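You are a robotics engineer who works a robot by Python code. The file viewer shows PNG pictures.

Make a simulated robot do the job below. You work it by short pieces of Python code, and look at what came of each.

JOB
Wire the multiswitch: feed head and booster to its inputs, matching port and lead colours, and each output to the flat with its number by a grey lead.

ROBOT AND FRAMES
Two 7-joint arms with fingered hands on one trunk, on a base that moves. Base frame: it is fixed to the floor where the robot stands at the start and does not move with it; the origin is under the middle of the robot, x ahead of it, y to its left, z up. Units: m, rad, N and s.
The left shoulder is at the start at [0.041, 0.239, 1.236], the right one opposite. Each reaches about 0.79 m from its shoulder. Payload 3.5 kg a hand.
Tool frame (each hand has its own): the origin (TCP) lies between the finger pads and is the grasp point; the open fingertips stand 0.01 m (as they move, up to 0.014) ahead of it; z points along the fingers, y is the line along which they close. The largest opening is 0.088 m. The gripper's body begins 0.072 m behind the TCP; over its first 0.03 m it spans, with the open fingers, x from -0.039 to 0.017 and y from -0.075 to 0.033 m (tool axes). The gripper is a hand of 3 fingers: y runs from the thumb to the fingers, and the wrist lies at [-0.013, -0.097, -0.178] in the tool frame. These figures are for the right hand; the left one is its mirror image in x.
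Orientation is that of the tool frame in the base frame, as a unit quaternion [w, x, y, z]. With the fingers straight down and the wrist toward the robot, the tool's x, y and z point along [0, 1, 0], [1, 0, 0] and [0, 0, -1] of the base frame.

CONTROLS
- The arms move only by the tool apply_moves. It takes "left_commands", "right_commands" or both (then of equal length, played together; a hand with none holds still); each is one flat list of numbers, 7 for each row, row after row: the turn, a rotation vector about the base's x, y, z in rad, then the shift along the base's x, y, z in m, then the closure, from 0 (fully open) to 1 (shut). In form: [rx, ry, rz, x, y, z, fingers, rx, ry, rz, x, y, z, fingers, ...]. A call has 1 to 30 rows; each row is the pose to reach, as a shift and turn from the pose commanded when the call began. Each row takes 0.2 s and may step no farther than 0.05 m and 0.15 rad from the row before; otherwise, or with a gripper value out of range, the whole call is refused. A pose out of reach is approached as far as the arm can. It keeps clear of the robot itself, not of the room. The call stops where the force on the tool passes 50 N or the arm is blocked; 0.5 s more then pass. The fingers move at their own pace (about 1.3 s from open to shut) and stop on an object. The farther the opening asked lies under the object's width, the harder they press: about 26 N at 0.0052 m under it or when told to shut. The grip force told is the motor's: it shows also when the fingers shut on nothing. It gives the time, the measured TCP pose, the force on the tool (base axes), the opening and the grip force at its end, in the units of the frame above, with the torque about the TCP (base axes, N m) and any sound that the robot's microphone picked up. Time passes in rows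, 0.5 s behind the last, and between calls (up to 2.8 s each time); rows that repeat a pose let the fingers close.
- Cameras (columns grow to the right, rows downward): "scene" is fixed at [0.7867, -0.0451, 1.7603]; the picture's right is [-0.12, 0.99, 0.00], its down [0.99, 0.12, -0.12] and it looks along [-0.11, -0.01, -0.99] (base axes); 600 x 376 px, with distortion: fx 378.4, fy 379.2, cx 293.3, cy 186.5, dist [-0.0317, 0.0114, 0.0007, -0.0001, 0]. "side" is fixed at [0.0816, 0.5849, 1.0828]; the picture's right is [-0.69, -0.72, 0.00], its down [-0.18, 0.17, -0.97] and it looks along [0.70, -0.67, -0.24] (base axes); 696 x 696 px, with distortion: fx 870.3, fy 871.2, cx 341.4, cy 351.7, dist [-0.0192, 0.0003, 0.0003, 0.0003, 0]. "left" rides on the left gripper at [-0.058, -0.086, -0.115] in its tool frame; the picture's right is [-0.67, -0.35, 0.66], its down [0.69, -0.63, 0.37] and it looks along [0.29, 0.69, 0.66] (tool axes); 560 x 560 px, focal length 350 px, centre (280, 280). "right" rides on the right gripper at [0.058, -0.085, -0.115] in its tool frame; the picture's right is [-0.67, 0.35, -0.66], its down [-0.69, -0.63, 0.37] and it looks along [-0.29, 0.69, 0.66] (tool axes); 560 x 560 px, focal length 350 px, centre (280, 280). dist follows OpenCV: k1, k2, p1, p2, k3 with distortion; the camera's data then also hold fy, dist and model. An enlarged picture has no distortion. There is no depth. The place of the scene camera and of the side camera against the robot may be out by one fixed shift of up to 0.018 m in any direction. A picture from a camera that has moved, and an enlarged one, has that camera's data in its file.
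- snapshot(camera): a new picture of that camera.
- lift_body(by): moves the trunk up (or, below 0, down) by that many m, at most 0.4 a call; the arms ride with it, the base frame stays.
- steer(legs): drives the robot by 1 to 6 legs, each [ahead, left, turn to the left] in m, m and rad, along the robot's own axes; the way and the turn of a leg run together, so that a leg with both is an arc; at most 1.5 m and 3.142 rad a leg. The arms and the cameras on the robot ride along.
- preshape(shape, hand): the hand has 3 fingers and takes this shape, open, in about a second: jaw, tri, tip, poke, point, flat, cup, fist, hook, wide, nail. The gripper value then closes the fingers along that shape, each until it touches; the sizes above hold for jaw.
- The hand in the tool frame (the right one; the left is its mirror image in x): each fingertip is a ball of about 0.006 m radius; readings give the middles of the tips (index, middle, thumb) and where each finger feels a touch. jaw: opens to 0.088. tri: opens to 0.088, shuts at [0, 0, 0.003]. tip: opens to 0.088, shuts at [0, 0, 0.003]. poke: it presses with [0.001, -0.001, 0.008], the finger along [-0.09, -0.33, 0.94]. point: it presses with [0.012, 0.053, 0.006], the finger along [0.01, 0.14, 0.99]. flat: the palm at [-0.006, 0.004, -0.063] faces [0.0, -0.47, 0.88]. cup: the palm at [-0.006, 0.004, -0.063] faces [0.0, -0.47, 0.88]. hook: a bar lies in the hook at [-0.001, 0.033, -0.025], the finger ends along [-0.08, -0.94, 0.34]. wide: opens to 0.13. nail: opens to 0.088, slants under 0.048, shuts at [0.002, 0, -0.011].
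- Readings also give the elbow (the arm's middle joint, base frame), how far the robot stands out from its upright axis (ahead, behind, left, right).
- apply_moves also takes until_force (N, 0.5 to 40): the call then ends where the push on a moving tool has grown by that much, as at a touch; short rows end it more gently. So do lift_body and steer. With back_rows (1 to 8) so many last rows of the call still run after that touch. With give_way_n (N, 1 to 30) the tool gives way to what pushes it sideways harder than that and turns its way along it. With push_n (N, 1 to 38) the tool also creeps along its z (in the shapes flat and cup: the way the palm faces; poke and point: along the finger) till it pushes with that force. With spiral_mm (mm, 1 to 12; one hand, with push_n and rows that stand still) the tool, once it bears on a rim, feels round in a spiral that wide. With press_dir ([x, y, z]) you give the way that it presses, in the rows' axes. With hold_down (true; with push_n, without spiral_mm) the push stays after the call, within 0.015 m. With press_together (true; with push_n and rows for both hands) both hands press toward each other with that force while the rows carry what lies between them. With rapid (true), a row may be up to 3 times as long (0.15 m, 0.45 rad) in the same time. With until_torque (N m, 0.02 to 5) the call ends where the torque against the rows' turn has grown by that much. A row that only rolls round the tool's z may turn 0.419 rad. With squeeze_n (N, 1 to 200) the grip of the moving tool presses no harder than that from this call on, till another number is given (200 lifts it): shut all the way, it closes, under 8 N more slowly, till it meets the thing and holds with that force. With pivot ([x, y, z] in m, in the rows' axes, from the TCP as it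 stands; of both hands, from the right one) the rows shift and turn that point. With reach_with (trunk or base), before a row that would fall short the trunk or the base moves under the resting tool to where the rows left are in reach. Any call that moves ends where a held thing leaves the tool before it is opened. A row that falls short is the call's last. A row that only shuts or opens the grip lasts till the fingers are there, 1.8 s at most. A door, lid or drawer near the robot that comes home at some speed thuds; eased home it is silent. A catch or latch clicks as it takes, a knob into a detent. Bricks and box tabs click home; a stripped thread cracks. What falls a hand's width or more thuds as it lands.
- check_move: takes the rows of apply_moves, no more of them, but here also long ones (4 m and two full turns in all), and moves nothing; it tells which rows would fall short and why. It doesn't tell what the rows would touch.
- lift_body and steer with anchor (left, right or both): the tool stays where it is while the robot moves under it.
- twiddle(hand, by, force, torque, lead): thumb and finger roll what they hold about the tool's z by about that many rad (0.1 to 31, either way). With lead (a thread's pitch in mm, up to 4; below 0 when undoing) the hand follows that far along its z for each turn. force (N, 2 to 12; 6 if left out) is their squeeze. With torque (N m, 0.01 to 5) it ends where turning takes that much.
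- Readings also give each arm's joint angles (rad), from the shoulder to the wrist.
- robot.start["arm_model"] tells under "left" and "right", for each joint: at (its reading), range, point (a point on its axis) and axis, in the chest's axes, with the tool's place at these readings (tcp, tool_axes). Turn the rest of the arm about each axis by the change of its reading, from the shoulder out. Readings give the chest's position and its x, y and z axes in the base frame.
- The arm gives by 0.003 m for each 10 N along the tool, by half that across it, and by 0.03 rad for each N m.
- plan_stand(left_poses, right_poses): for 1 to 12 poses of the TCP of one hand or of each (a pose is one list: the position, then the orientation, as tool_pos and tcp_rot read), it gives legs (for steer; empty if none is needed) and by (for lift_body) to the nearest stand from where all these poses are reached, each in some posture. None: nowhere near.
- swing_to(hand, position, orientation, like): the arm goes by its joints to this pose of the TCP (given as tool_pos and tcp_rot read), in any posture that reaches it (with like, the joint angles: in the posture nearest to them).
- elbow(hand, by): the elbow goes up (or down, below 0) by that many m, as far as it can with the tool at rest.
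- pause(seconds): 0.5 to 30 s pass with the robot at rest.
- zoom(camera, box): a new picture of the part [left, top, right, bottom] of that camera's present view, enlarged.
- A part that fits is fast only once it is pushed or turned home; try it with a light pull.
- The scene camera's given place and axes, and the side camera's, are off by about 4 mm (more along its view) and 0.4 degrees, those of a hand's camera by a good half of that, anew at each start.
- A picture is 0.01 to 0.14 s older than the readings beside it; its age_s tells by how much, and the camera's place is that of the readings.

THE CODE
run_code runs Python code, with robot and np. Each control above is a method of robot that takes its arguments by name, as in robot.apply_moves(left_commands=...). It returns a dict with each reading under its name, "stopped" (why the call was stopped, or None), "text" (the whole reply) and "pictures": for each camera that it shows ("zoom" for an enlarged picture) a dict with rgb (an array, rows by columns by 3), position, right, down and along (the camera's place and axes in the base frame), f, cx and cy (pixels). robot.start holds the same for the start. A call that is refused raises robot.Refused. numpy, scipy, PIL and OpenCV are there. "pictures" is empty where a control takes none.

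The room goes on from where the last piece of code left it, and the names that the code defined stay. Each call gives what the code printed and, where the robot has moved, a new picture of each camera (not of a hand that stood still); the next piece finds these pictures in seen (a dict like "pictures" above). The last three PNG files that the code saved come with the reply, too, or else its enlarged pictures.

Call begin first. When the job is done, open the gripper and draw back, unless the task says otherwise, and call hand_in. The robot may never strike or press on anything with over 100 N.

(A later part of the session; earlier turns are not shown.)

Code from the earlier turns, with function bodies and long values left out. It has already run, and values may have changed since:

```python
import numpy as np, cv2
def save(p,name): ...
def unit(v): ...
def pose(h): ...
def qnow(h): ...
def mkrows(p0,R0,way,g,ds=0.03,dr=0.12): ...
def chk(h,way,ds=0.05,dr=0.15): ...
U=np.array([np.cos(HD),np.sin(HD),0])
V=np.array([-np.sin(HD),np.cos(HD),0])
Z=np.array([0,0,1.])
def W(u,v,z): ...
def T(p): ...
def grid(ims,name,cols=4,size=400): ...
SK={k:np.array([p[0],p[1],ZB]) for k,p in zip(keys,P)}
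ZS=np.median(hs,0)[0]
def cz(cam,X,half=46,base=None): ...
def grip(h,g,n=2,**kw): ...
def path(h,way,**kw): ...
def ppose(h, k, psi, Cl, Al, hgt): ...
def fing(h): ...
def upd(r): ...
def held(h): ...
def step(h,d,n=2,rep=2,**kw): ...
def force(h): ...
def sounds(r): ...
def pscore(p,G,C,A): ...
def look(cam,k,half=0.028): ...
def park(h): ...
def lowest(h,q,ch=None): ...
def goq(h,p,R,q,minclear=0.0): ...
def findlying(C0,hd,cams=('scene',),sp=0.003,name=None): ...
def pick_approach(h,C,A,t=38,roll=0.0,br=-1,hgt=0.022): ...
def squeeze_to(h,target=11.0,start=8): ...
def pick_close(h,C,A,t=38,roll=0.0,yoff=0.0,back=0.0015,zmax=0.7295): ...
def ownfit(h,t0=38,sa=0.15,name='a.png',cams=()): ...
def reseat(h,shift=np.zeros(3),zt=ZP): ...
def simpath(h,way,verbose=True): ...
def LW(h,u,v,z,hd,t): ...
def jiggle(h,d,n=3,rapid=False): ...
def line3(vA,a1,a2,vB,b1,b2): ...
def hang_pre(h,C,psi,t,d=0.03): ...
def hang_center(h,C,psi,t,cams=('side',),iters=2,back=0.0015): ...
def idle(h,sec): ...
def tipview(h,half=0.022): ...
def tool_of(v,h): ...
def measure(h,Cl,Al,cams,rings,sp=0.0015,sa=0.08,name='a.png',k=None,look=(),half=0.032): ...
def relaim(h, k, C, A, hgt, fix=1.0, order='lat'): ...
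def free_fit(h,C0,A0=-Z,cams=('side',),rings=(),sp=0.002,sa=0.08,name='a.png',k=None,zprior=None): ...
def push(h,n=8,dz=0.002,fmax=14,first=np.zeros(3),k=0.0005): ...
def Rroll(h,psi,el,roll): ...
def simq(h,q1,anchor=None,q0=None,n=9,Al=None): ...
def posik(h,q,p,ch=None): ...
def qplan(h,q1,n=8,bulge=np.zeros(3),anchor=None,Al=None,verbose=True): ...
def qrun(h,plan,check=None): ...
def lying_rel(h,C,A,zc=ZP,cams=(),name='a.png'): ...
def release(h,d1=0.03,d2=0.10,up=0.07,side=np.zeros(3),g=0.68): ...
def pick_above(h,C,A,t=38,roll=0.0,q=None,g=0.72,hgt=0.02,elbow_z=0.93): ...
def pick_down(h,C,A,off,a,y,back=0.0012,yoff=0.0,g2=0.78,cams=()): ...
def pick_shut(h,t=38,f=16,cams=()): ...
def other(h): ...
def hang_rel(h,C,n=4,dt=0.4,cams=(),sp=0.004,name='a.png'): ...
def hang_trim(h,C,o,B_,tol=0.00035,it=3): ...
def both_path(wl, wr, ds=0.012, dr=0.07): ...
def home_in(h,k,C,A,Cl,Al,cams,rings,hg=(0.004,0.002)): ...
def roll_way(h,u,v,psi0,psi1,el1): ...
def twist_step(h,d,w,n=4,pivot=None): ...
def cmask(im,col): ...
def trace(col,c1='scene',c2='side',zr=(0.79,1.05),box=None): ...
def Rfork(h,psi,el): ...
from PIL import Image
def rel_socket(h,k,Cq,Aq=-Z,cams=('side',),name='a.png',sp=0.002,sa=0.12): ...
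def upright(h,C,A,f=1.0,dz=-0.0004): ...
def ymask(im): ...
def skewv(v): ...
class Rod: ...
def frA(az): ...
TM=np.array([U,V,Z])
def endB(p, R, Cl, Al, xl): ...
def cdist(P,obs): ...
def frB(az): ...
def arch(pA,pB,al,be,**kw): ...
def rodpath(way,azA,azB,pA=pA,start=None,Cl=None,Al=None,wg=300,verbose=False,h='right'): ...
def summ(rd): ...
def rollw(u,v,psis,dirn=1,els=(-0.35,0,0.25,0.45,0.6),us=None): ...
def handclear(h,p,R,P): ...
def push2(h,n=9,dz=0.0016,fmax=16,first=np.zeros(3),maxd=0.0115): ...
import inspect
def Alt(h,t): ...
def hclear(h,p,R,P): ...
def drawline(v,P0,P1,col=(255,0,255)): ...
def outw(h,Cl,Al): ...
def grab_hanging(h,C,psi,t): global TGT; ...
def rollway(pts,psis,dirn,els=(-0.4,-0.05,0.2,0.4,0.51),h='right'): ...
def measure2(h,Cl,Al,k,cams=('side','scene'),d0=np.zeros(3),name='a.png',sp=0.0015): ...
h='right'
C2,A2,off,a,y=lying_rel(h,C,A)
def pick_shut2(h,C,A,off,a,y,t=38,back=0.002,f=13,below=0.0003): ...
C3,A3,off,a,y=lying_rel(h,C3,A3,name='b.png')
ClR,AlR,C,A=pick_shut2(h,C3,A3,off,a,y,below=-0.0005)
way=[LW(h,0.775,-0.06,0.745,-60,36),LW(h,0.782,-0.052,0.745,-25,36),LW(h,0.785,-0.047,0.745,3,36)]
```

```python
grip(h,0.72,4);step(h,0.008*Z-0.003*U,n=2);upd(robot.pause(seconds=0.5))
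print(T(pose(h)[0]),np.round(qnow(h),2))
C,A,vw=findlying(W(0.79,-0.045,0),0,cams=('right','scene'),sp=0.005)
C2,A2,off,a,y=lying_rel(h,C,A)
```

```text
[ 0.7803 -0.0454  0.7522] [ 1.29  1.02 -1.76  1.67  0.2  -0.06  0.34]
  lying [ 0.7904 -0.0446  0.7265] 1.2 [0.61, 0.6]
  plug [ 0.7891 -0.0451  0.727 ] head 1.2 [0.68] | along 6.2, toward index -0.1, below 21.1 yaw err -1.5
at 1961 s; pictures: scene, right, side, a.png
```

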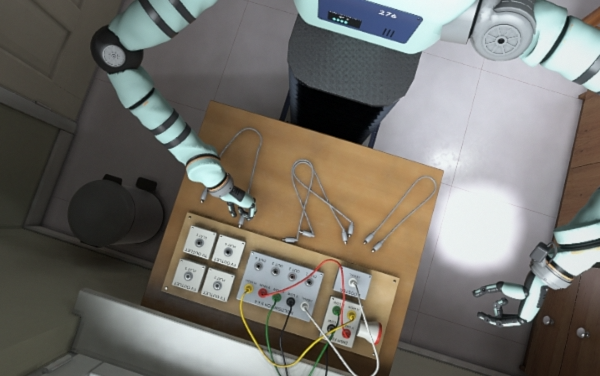

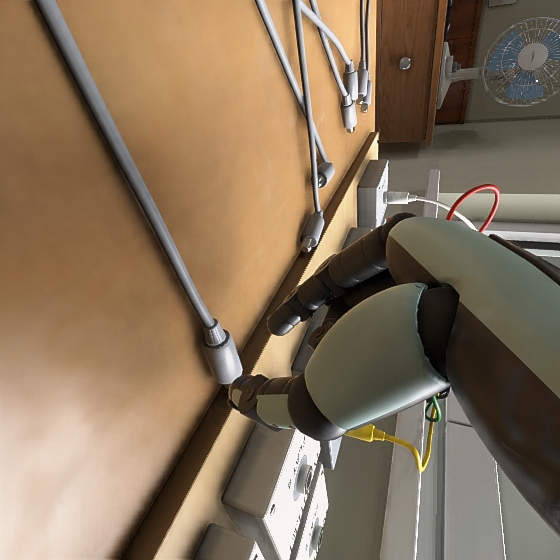

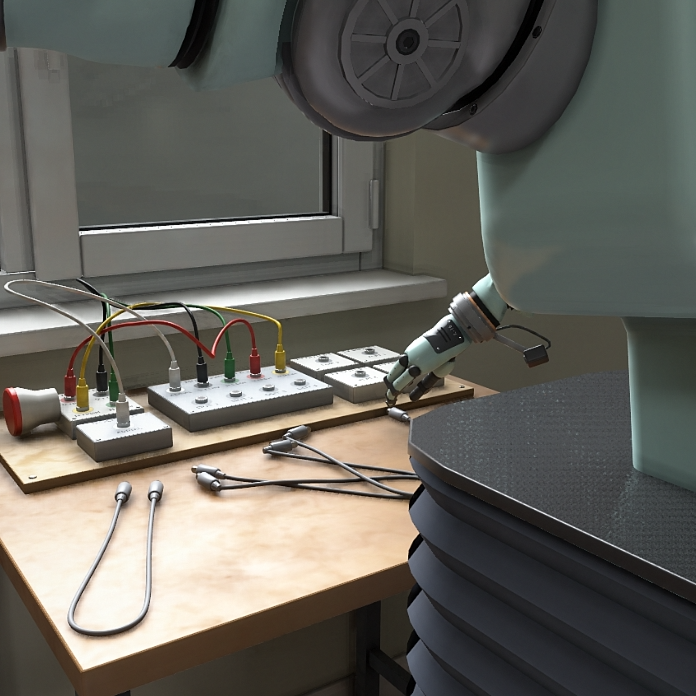

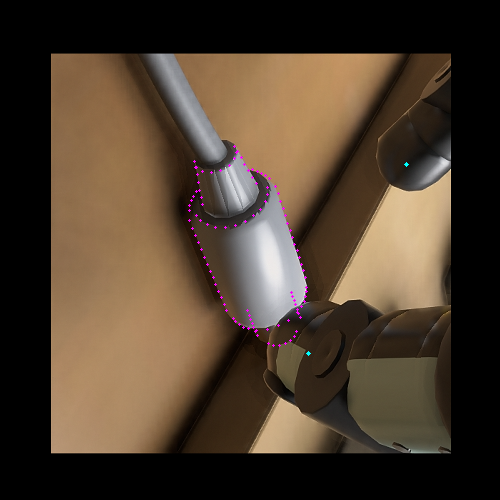

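```python
r=upd(robot.elbow(hand='right',by=-0.12));print(np.round(qnow(h),2));upd(robot.pause(seconds=0.5))
C2,A2,off,a,y=lying_rel(h,C2,A2,name=None)
def pick_shut3(h,t=38,f=13,push=1.0,lo=-1.3,hi=0.25):
    r=grip(h,1.0,6,squeeze_n=6,push_n=push,press_dir=[0,0,-1]);fing(h);held(h)
    step(h,0.006*Z,n=3);held(h)
    Cl,Al,C,A=ownfit(h,t);o=outw(h,Cl,Al)[0]
    if not lo<o<hi: print('off-centre, squeeze not raised');return Cl,Al,C,A,False
    r=grip(h,1.0,4,squeeze_n=f);fing(h);held(h)
    return (*measure(h,Cl,Al,[h],[],sp=0.001,sa=0.1),True)
C3,A3,off,a,y=pick_down(h,C2,A2,off,a,y,back=0.0015)
ClR,AlR,C,A,ok=pick_shut3(h)
```

```text
[ 0.7   0.89 -0.88  1.66  1.42 -0.62 -1.06]
  plug [ 0.7884 -0.0449  0.7273] head 1.3 [0.68] | along 6.8, toward index 0.2, below 20.8 yaw err -1.6
  down: stopped in row 10 (right hand) None [ 0.5 -0.8  0.3]
  plug [ 0.7911 -0.0443  0.7271] head -0.1 [0.58] | along 2.8, toward index 0.3, below -0.4 yaw err -2.9
  t 1970.2 w 0.0129 f 5.6 tips [[-0.0004, 0.0108, 0.003], [-0.0005, -0.0109, 0.0018]] touch [[0.0015, 0.0076, 0.0034], None, [0.0005, -0.007, 0.0034]] F [0.04, -0.32, 1.34]
  Cl [-0.0025  0.0007  0.003 ] Al [-0.8499 -0.0334  0.5259] tilt 31.7 axis [0.9969 0.0169 0.0773] [0.78]
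  rel. to GC: outward -1.4 mm, toward pin 2.1 mm
off-centre, squeeze not raised
at 1971 s; pictures: scene, right, side, b.png, a.png
```

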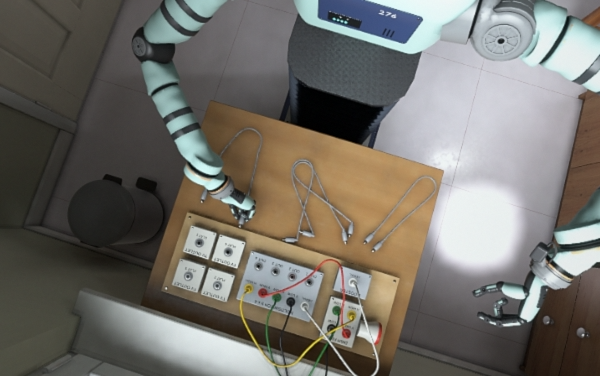

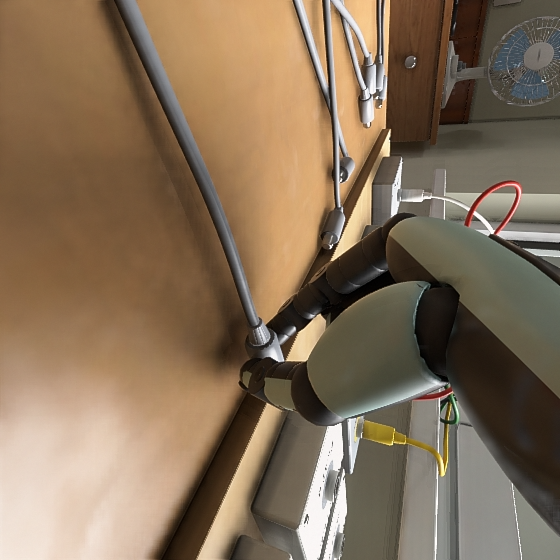

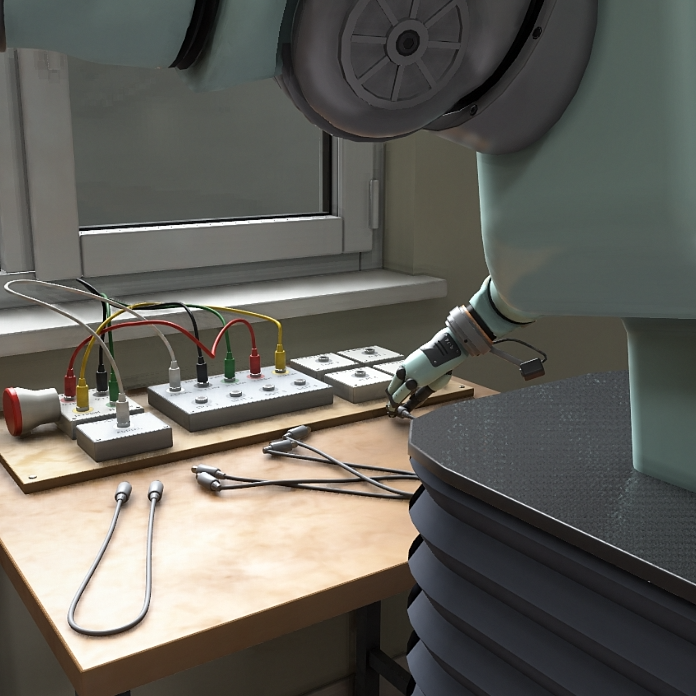

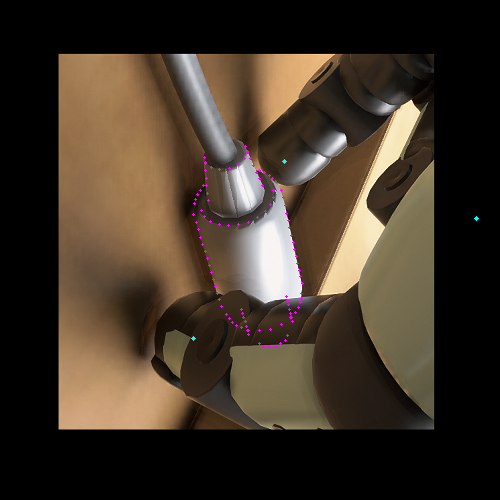

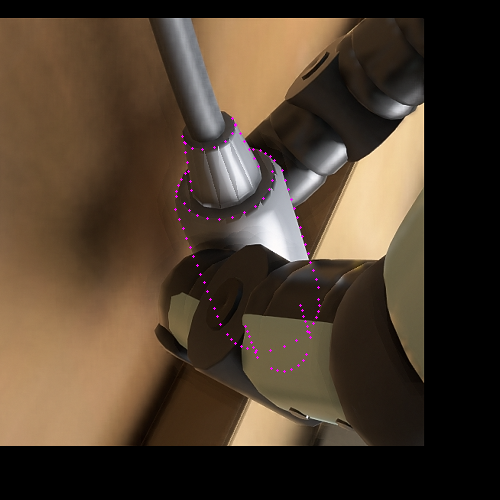

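```python
r=grip(h,1.0,4,squeeze_n=12);fing(h);held(h)
ClR,AlR,C,A=measure(h,ClR,AlR,[h],[],sp=0.001,sa=0.1)
k='F2';psi=1.15
pF,RF=ppose(h,k,psi,ClR,AlR,0.02)
way=[LW(h,0.79,-0.04,0.77,-15,28),LW(h,0.80,-0.035,0.82,-55,5),LW(h,0.84,-0.035,0.85,-95,-30),(pF-0.06*U+0.04*Z,RF),(pF+0.02*Z,RF),(pF,RF)]
simpath(h,way);print(chk(h,way)['text'][:150])
# rod model with the far end resting on the table: held end is 'A' here
def rodfree(way,pfree,xl,Cl,Al,init,wg=400,verbose=True):
    rd=Rod(L=0.47,wg=wg);p0,R0=pose(h)
    def endA(p,R):
        z=-(TM@R@Al);x=TM@R@xl;x=unit(x-(x@z)*z);return T(p+R@Cl)+0.021*z,np.array([x,np.cross(z,x),z]).T
    rd.th=rd.t0.copy();out=[]
    for w in [(p0,R0)]+way:
        for pp,RR in (mkrows(p0,R0,[w],0,0.02,0.12) or [w]): solve_pin(rd,*endA(pp,RR),pfree,it=12)
        solve_pin(rd,*endA(*w),pfree,it=80);p0,R0=w;P=rd.P;out.append(P.copy())
        if verbose: print(np.round(T(w[0]),2),np.round(P[7],2),np.round(P[14],2),np.round(P[21],2),'hand',hclear(h,*w,P[4:]))
    return rd,out
src=inspect.getsource(Rod.solve);import textwrap
src=textwrap.dedent(src).replace('def solve(s,pA,RA,pB,RB,','def solve_pin(s,pA,RA,pB,RB=np.eye(3),').replace('kp,kr=3e7,3e3','kp,kr=3e7,0');exec(src)
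p,R=pose(h);rd,out=rodfree(way,np.array([0.736,-0.162,0.7275]),R.T@V,ClR,AlR,None)
```

```text
t 1972.3 w 0.0117 f 11.8 tips [[-0.0004, 0.0108, 0.003], [0.001, -0.0095, 0.0017]] touch [[0.001, 0.0081, 0.0033], None, [0.0006, -0.0061, 0.0024]] F [0.1, 0.12, -0.24]
  Cl [-0.0018  0.0008  0.0028] Al [-0.8425 -0.0835  0.5322] tilt 32.3 axis [ 0.9972 -0.0333  0.0676] [0.75]
  rel. to GC: outward -1.1 mm, toward pin 1.3 mm
   [ 0.79 -0.04  0.77] [ 0.73  0.82 -0.82  1.7   1.1  -0.86 -0.37] err 0.0 clear 0.013 elbow [ 0.49 -0.31  0.96]
   [ 0.8  -0.04  0.82] [ 0.8   0.72 -0.66  1.72  1.12 -1.35  0.61] err 0.0 clear 0.013 elbow [ 0.51 -0.28  0.96]
   [ 0.84 -0.03  0.85] [ 0.7   0.62 -0.41  1.65  1.05 -1.25  1.23] err 0.0 clear 0.043 elbow [ 0.49 -0.27  0.93]
   [ 0.91 -0.05  0.84] [ 0.61  0.43 -0.24  1.4   0.81 -0.65  1.18] err 0.0 clear 0.038 elbow [ 0.47 -0.23  0.9 ]
   [ 0.97 -0.05  0.82] [ 0.85  0.44 -0.39  0.97  1.06 -0.41  0.89] err 0.0 clear 0.018 elbow [ 0.53 -0.21  0.94]
   [ 0.97 -0.05  0.8 ] [ 0.86  0.43 -0.44  0.89  1.18 -0.33  0.76] err 0.0 clear -0.002 elbow [ 0.53 -0.21  0.94]
every row is in reach
right fingertips at the last pose, as now bent (base frame): [[0.956, -0.227, 0.805], [0.917, -0.258, 0.826], [0.938, -0.216, 0.
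[ 0.78 -0.04  0.73] [ 0.65 -0.03  0.72] [ 0.54 -0.05  0.72] [ 0.63 -0.12  0.72] hand [0.052 0.042 0.084]
[ 0.79 -0.04  0.77] [ 0.66 -0.01  0.75] [ 0.56 -0.02  0.72] [ 0.64 -0.1   0.72] hand [0.061 0.092 0.091]
[ 0.8  -0.04  0.82] [0.71 0.05 0.8 ] [0.63 0.04 0.73] [ 0.68 -0.06  0.73] hand [0.067 0.098 0.1  ]
[ 0.84 -0.03  0.85] [0.78 0.05 0.87] [0.72 0.06 0.78] [ 0.73 -0.05  0.75] hand [0.058 0.09  0.093]
[ 0.91 -0.05  0.84] [ 0.82 -0.03  0.92] [0.73 0.01 0.88] [ 0.75 -0.07  0.79] hand [0.035 0.03  0.056]
[ 0.97 -0.05  0.82] [ 0.88 -0.03  0.9 ] [0.79 0.01 0.86] [ 0.78 -0.07  0.78] hand [0.035 0.031 0.056]
[ 0.97 -0.05  0.8 ] [ 0.89 -0.02  0.88] [0.79 0.02 0.84] [ 0.78 -0.06  0.77] hand [0.037 0.034 0.06 ]
at 1972 s; pictures: scene, side, a.png
```

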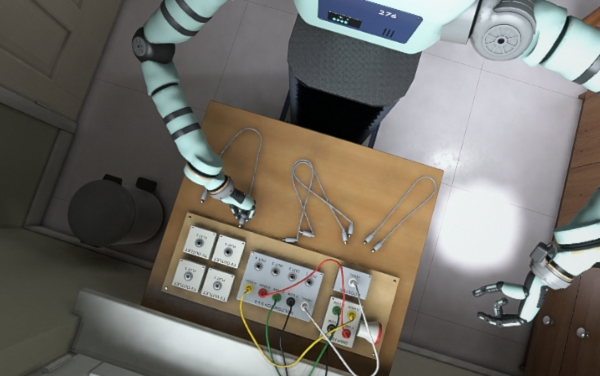

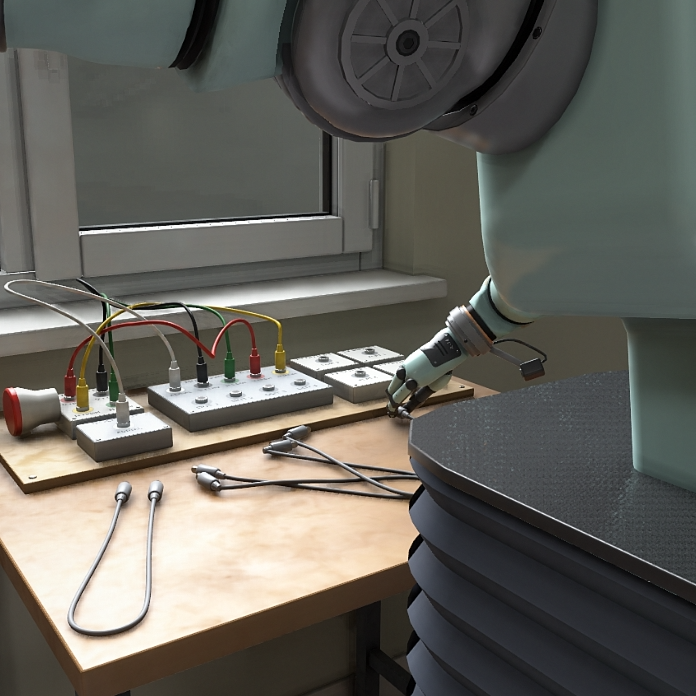

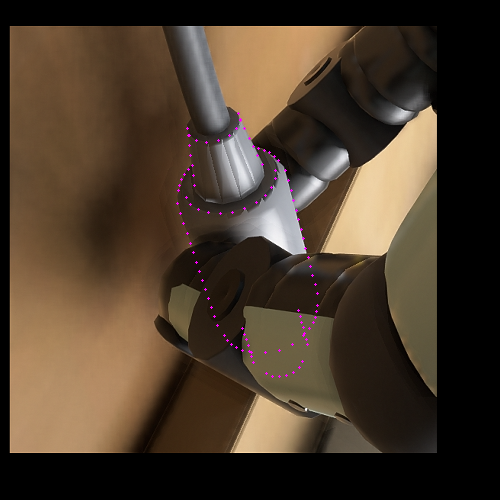

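```python
for x in way[:4]:
    r=path(h,[x],ds=0.01,dr=0.08);held(h);print(np.round(qnow(h),2),np.round(force(h),1),r['right_gripper_width'],r['right_finger_force'],sounds(r))
ClR,AlR,C,A=measure(h,ClR,AlR,[h],[],sp=0.001,sa=0.15)
```

```text
[ 0.72  0.82 -0.8   1.72  1.1  -0.87 -0.36] [0.5 0.1 0. ] 0.0116 11.6 []
[ 0.8   0.72 -0.66  1.72  1.11 -1.35  0.61] [-0.3 -0.5  0.3] 0.0105 12.1 []
[ 0.7   0.62 -0.41  1.66  1.05 -1.26  1.24] [ 0.9 -0.  -0.1] 0.0101 11.6 []
[ 0.61  0.43 -0.23  1.43  0.8  -0.67  1.19] [ 0.4 -0.3 -0.2] 0.01 12.2 []
  Cl [-0.0018 -0.0001  0.0021] Al [-0.8424 -0.0155  0.5386] tilt 32.6 axis [ 0.0615 -0.0243 -0.9978] [0.83]
  rel. to GC: outward -1.7 mm, toward pin 1.0 mm
at 1982 s; pictures: scene, right, side, a.png
```

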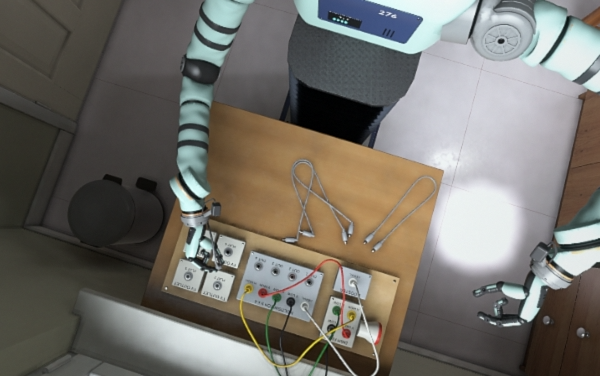

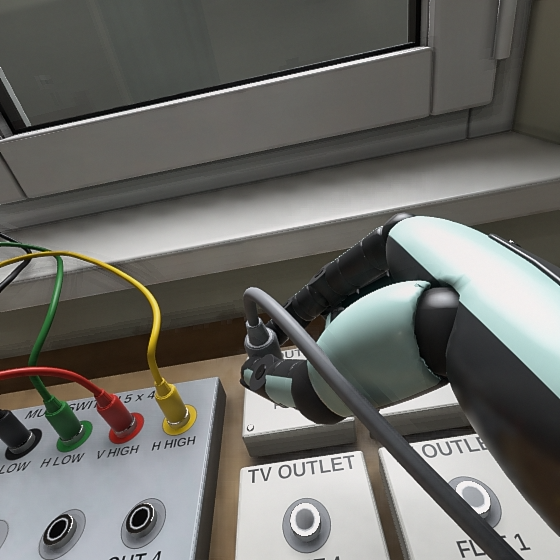

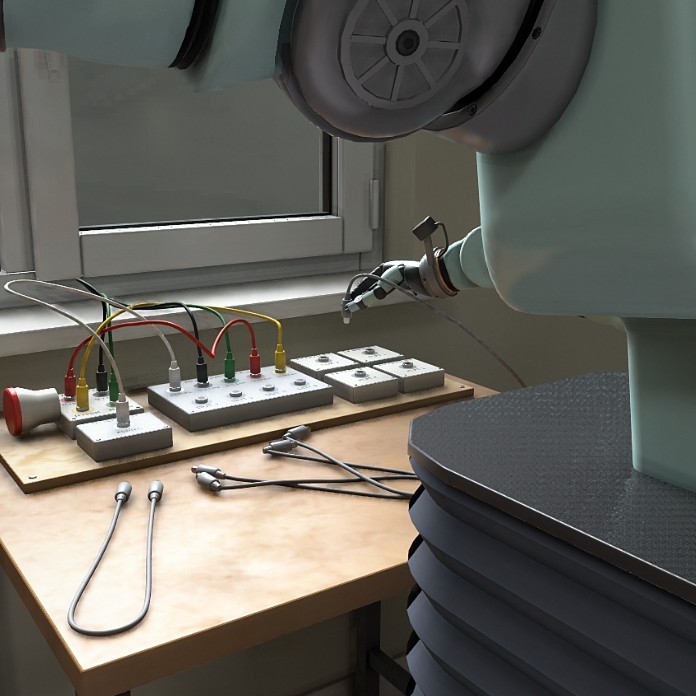

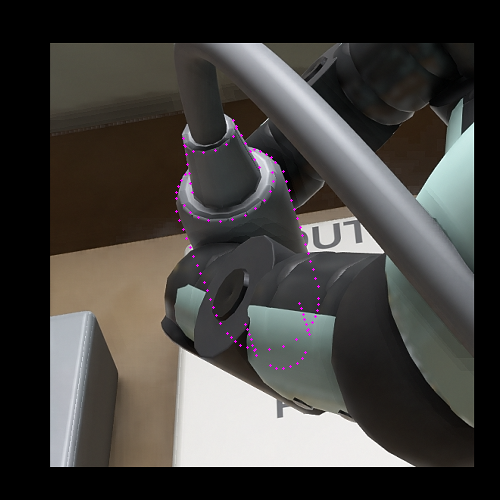

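```python
p,R=pose(h)
r=path(h,[(W(0.89,0.0,0.88),R)],ds=0.008);held(h);print(np.round(force(h),1))
r=upd(robot.elbow(hand='right',by=0.10));held(h)
save(cz('scene',W(0.72,-0.17,0.72),90),'a.png')
```

```text
[0.6 0.  0. ]
at 1988 s; pictures: scene, right, side, a.png
```

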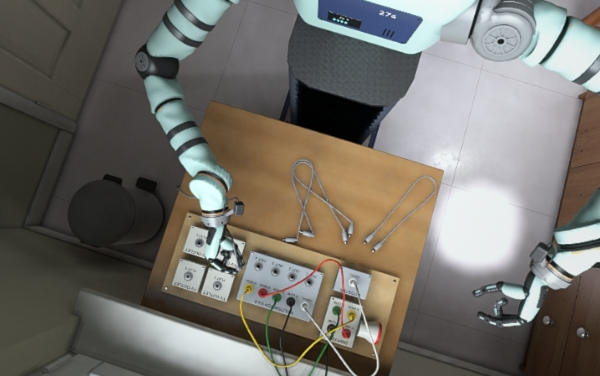

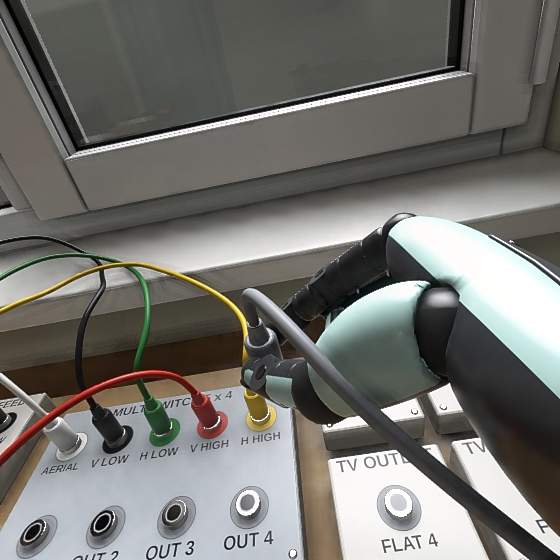

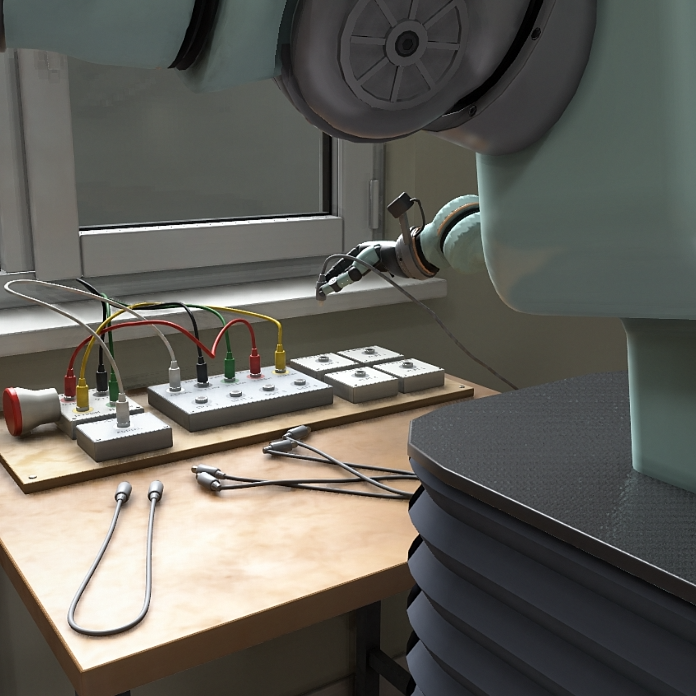

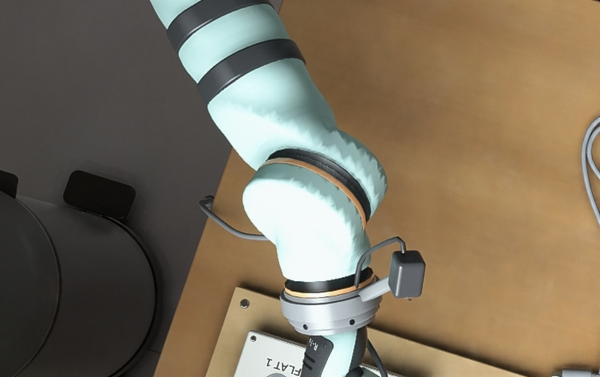

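```python
way=[(W(0.83,0.07,0.93),R),(W(0.80,0.15,0.98),R),(W(0.79,0.20,1.03),R)]
simpath(h,way);print(chk(h,way)['text'][:100])
ims=[]
for x in way:
    r=path(h,[x],ds=0.006,until_force=2.5);held(h);print(np.round(T(pose(h)[0]),3),np.round(force(h),1),r['right_gripper_width'],sounds(r))
    ims.append(cz('scene',W(0.72,-0.12,0.72),90)['rgb'])
    if r['stopped']: break
Image.fromarray(np.vstack(ims)).save('a.png')
```

```text
[0.83 0.07 0.93] [ 0.84  0.69 -0.8   1.9   0.41 -1.06  2.35] err 0.0 clear 0.123 elbow [ 0.52 -0.27  0.96]
   [0.8  0.15 0.98] [ 0.95  0.47 -0.81  1.95  0.48 -1.41  2.45] err 0.0 clear 0.153 elbow [ 0.55 -0.21  0.96]
   [0.79 0.2  1.03] [ 1.08  0.32 -0.78  1.91  0.57 -1.62  2.49] err 0.0 clear 0.17 elbow [ 0.57 -0.15  0.97]
every row is in reach
right fingertips at the last pose, as now bent (base frame): [[0.823, 0.05, 1.
[0.83  0.069 0.931] [0.6 0.2 0.8] 0.01 []
[0.8  0.15 0.98] [-0.2 -0.3 -0.2] 0.01 []
[0.79  0.203 1.031] [-0.  -0.4  0.3] 0.01 []
at 2001 s; pictures: scene, right, side, a.png
```

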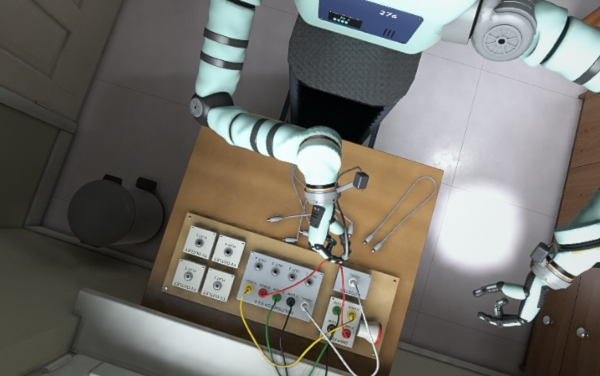

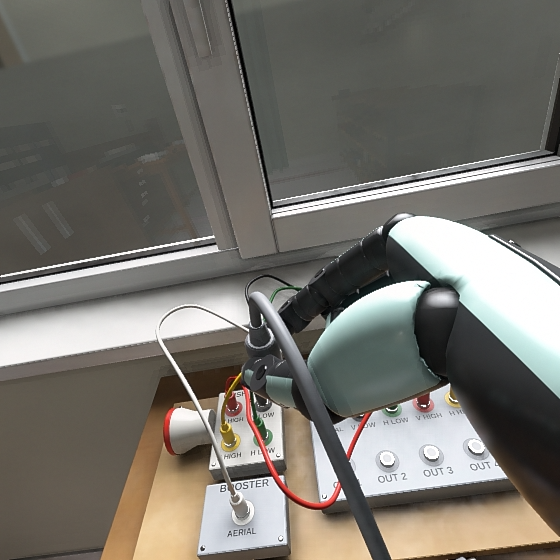

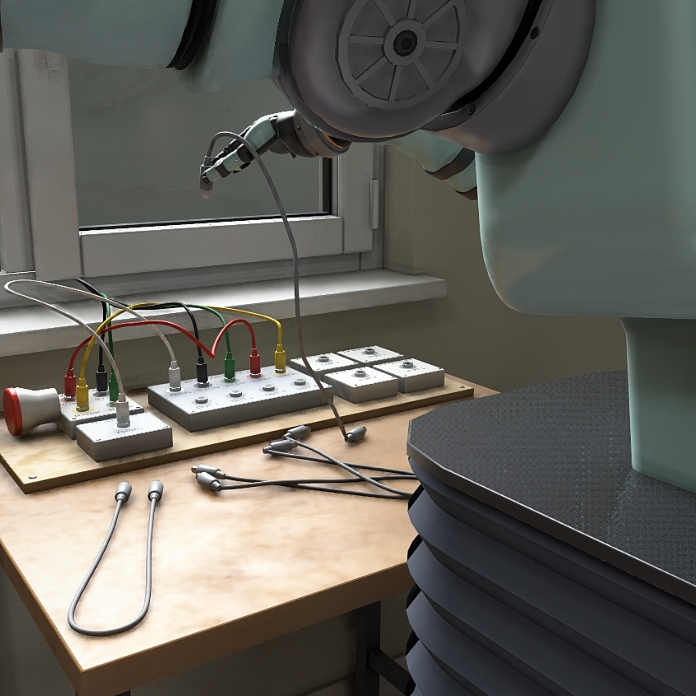

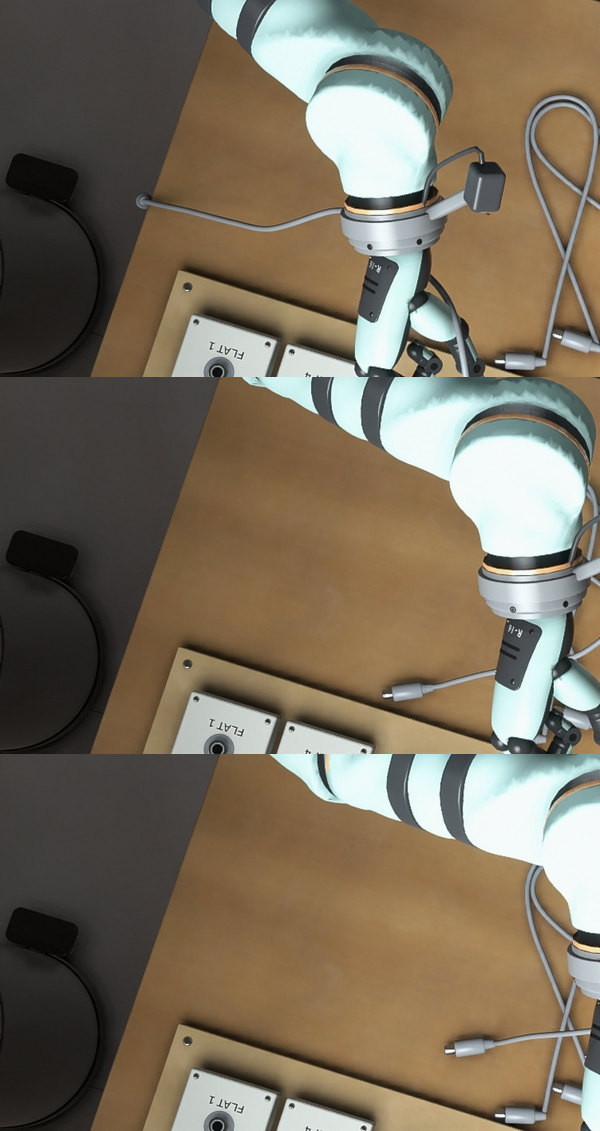

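```python
k='F2';psi=1.1
ClR,AlR,C,A=measure(h,ClR,AlR,[h],[],sp=0.001,sa=0.1,name='b.png')
pF,RF=ppose(h,k,psi,ClR,AlR,0.02)
way=[(W(0.83,0.11,0.97),RF),(W(0.89,0.0,0.90),RF),(pF-0.01*U+0.04*Z,RF),(pF,RF)]
simpath(h,way)
r=path(h,way,ds=0.01);held(h);upd(robot.pause(seconds=0.5))
ClR,AlR,C,A,d0=measure2(h,ClR,AlR,k)
```

```text
Cl [-0.0017  0.0004  0.002 ] Al [-0.821   0.0218  0.5705] tilt 34.8 axis [ 0.1152 -0.0067 -0.9933] [0.64]
  rel. to GC: outward -1.8 mm, toward pin 0.8 mm
   [0.83 0.11 0.97] [ 0.95  0.53 -0.72  1.88  0.64 -1.4   2.39] err 0.0 clear 0.161 elbow [ 0.55 -0.22  0.97]
   [0.89 0.   0.9 ] [ 0.86  0.74 -0.73  1.63  0.62 -0.86  2.12] err 0.0 clear 0.093 elbow [ 0.52 -0.28  0.98]
   [ 0.96 -0.05  0.84] [ 1.01  0.7  -0.91  1.13  0.77 -0.41  1.8 ] err 0.0002 clear 0.037 elbow [ 0.55 -0.26  1.  ]
   [ 0.97 -0.05  0.8 ] [ 1.04  0.62 -1.01  0.92  0.81 -0.23  1.7 ] err 0.0002 clear -0.003 elbow [ 0.56 -0.24  0.99]
  Cl [-0.0014  0.0001  0.0022] tilt 34.4 outw -1.5 pin 0.7 [0.49] axis(hand) [ 0.0069 -0.012  -0.9999] | fixed cams: shift [ 2.8  1.7 -2.9] axis [ 0.0385 -0.0223 -0.999 ] [0.68, 0.48]
  tip - socket (mm) [ 2.4  0.4 14.9]
at 2011 s; pictures: scene, right, side, b.png, a.png
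```

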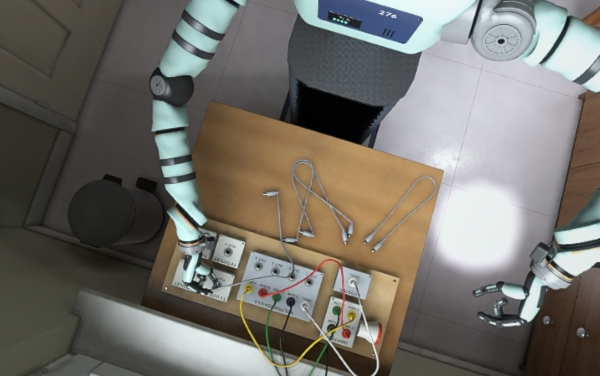

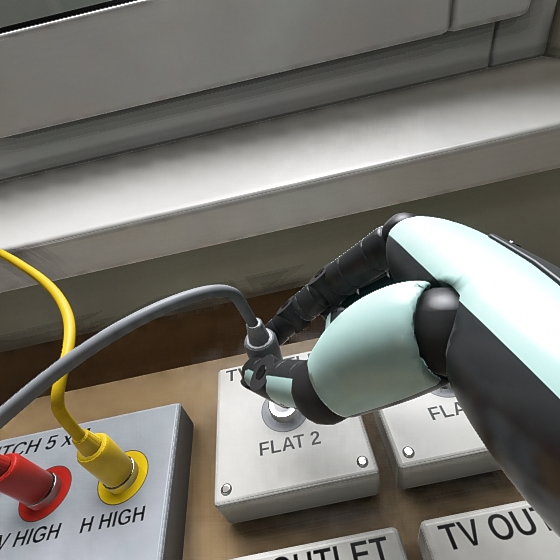

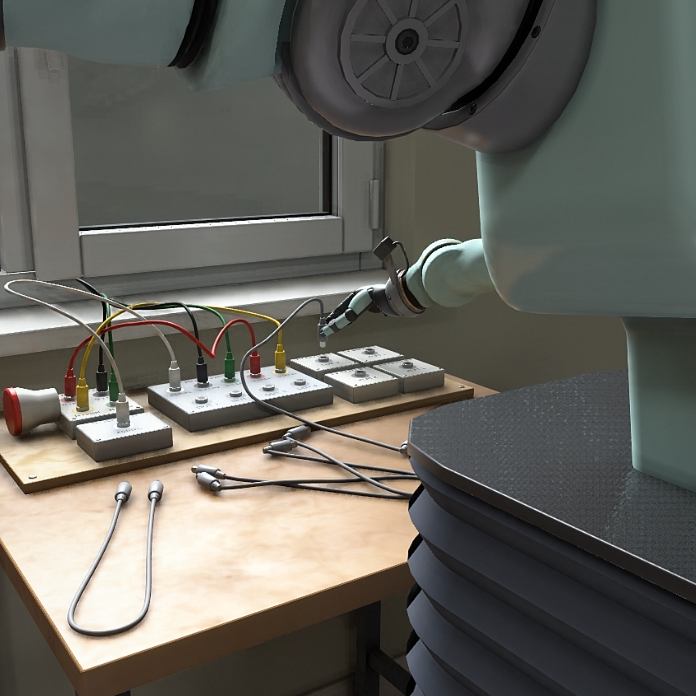

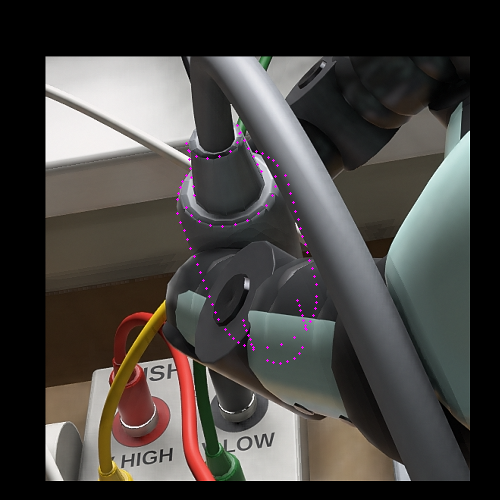

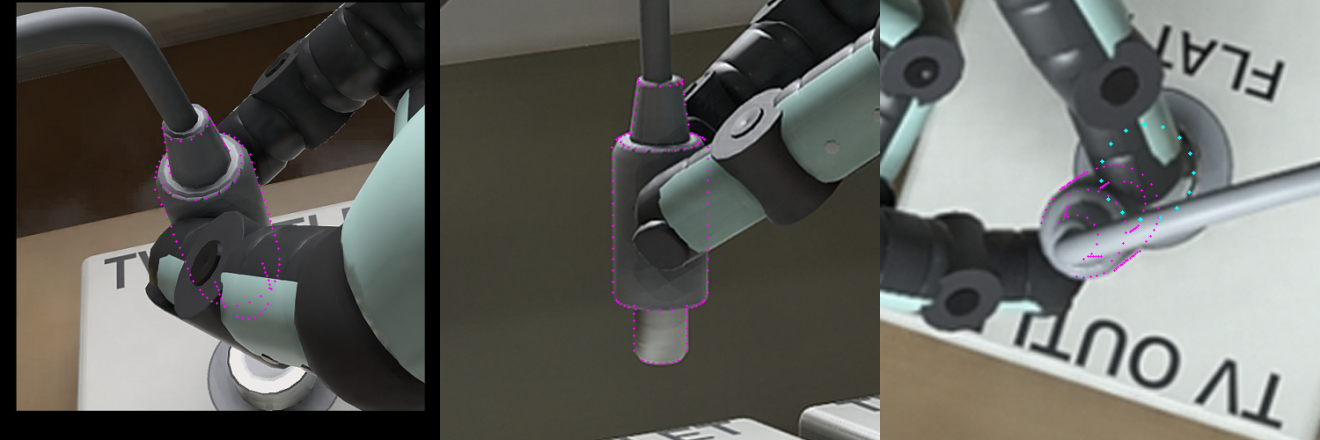

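```python
def to_mouth(h,k,Cl,Al,C,A,d0,cams=('side','scene')):
    relaim(h,k,C,A,0.003,fix=0.6);upd(robot.pause(seconds=0.5))
    Cl,Al,C,A,d0=measure2(h,Cl,Al,k,d0=d0,name='b.png',cams=cams)
    for i in range(2):
        e=np.r_[SK[k][:2],0]-(C+0.021*A)*[1,1,0];hg=(C+0.021*A)[2]-ZS
        if np.linalg.norm(e)<0.0012 and hg<0.0035: break
        step(h,0.8*e-(hg-0.002)*Z);upd(robot.pause(seconds=0.5));Cl,Al,C,A,d0=measure2(h,Cl,Al,k,d0=d0,name='b.png',cams=cams)
    e=np.r_[SK[k][:2],0]-(C+0.021*A)*[1,1,0];hg=(C+0.021*A)[2]-ZS
    step(h,0.8*e-(hg+0.0015)*Z,n=3);print('  F',np.round(force(h),1));upd(robot.pause(seconds=0.5))
    return measure2(h,Cl,Al,k,d0=d0,cams=cams)
ClR,AlR,C,A,d0=to_mouth(h,k,ClR,AlR,C,A,d0)
```

```text
moved [ -1.9  -0.7 -11.8] F [-0.4  0.2 -0.6] None
  Cl [-0.0015 -0.0002  0.0017] tilt 33.7 outw -1.9 pin 0.5 [0.47] axis(hand) [-0.0307 -0.001  -0.9995] | fixed cams: shift [ 3.3  1.4 -1.7] axis [-0.0205  0.0179 -0.9996] [0.58, 0.33]
  tip - socket (mm) [-0.   1.4  4.4]
  Cl [-0.0012 -0.0003  0.0017] tilt 34.5 outw -1.7 pin 0.3 [0.5] axis(hand) [-0.0193  0.0053 -0.9998] | fixed cams: shift [ 1.7  1.2 -1.5] axis [-0.0218  0.0147 -0.9997] [0.62, 0.29]
  tip - socket (mm) [-0.8  0.3  2.6]
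  F [ 0.7 -0.1  2.3]
  Cl [-0.0012 -0.0006  0.0014] tilt 34.6 outw -2.0 pin 0.1 [0.49] axis(hand) [-0.0356  0.0176 -0.9992] | fixed cams: shift [ 2.8  0.3 -2.3] axis [-0.0236  0.0377 -0.999 ] [0.62, 0.33]
  tip - socket (mm) [-1.1  0.9 -1.2]
at 2016 s; pictures: scene, right, side, b.png, a.png
```

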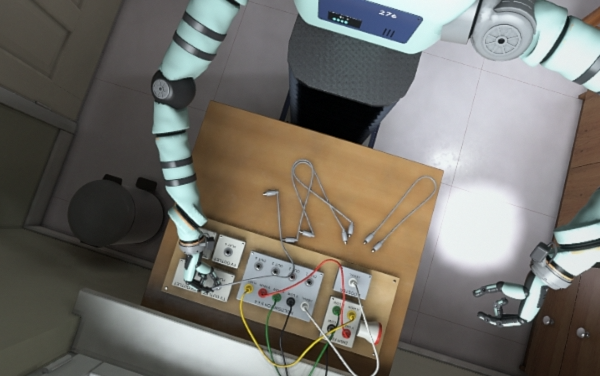

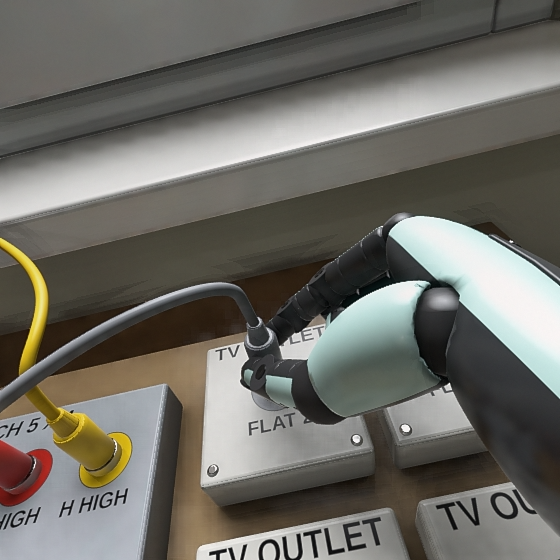

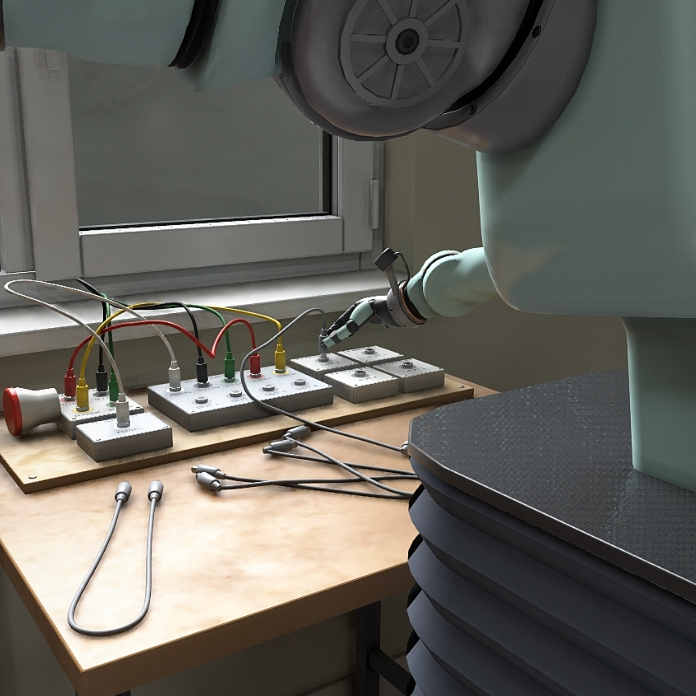

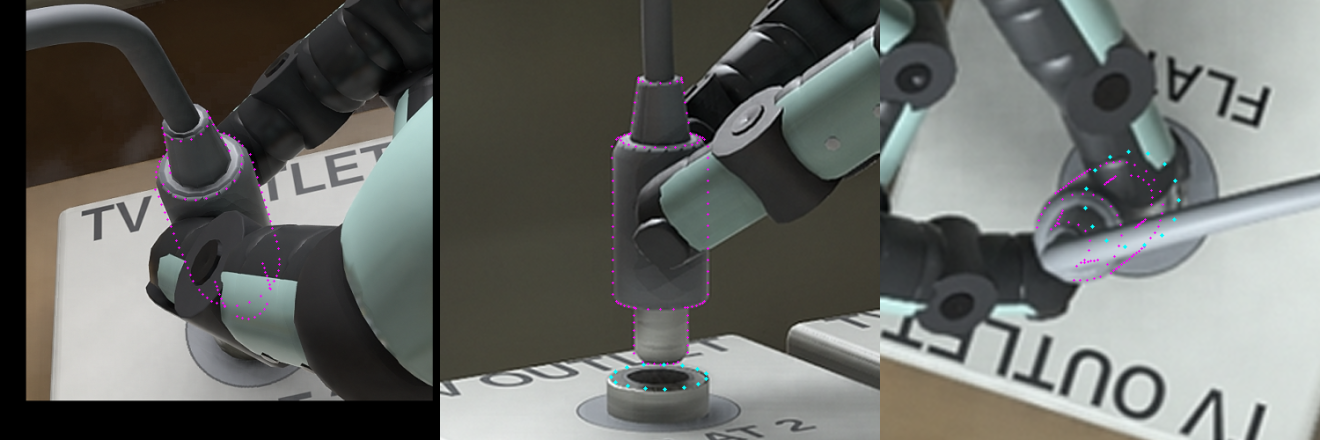

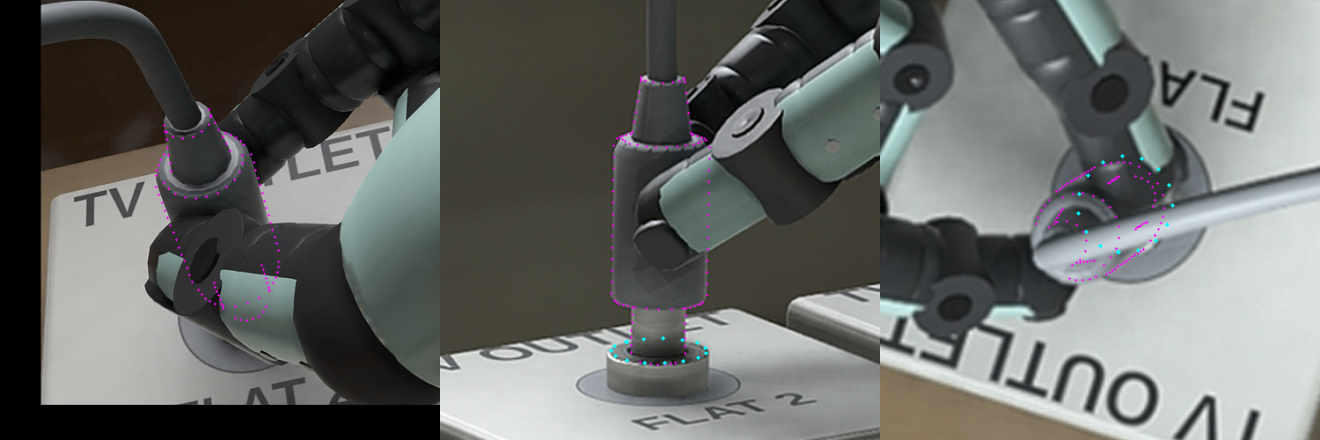

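```python
grip(h,1.0,2,squeeze_n=13)
ok=push2(h,10,first=0.0005*V-0.0002*U);print(ok)
if ok:
    for i in range(2):
        r=step(h,-0.0012*Z);print(np.round(force(h),1),sounds(r))
        if force(h)[2]>10.5: break
grid([look('side',k),look('scene',k)],'a.png',2,500)
```

```text
0 dz -1.3 F [-0.5  0.2  3.2] w 0.0094 f 12.3 [] 
  1 dz -1.8 F [-0.8 -0.3  3.4] w 0.0094 f 13.0 [] 
  2 dz -0.2 F [-0.9 -0.2  4. ] w 0.0094 f 13.6 [] 
  3 dz -2.3 F [-0.4  0.1  6.7] w 0.0094 f 12.7 [] 
  4 dz -2.8 F [ 0.2 -0.4  8.2] w 0.0094 f 12.6 [] 
  5 dz -3.1 F [-0.  -0.5  9.2] w 0.0094 f 12.5 [] 
  6 dz -4.9 F [ 0.9 -0.9 11.4] w 0.0094 f 13.1 [] 
  7 dz -8.2 F [-0.7 -0.8  8.8] w 0.0110 f 12.4 ['heard: snap'] 
True
[-1.  -1.   8.4] []
[-1.  -1.3 11. ] []
at 2025 s; pictures: scene, right, side, a.png
```

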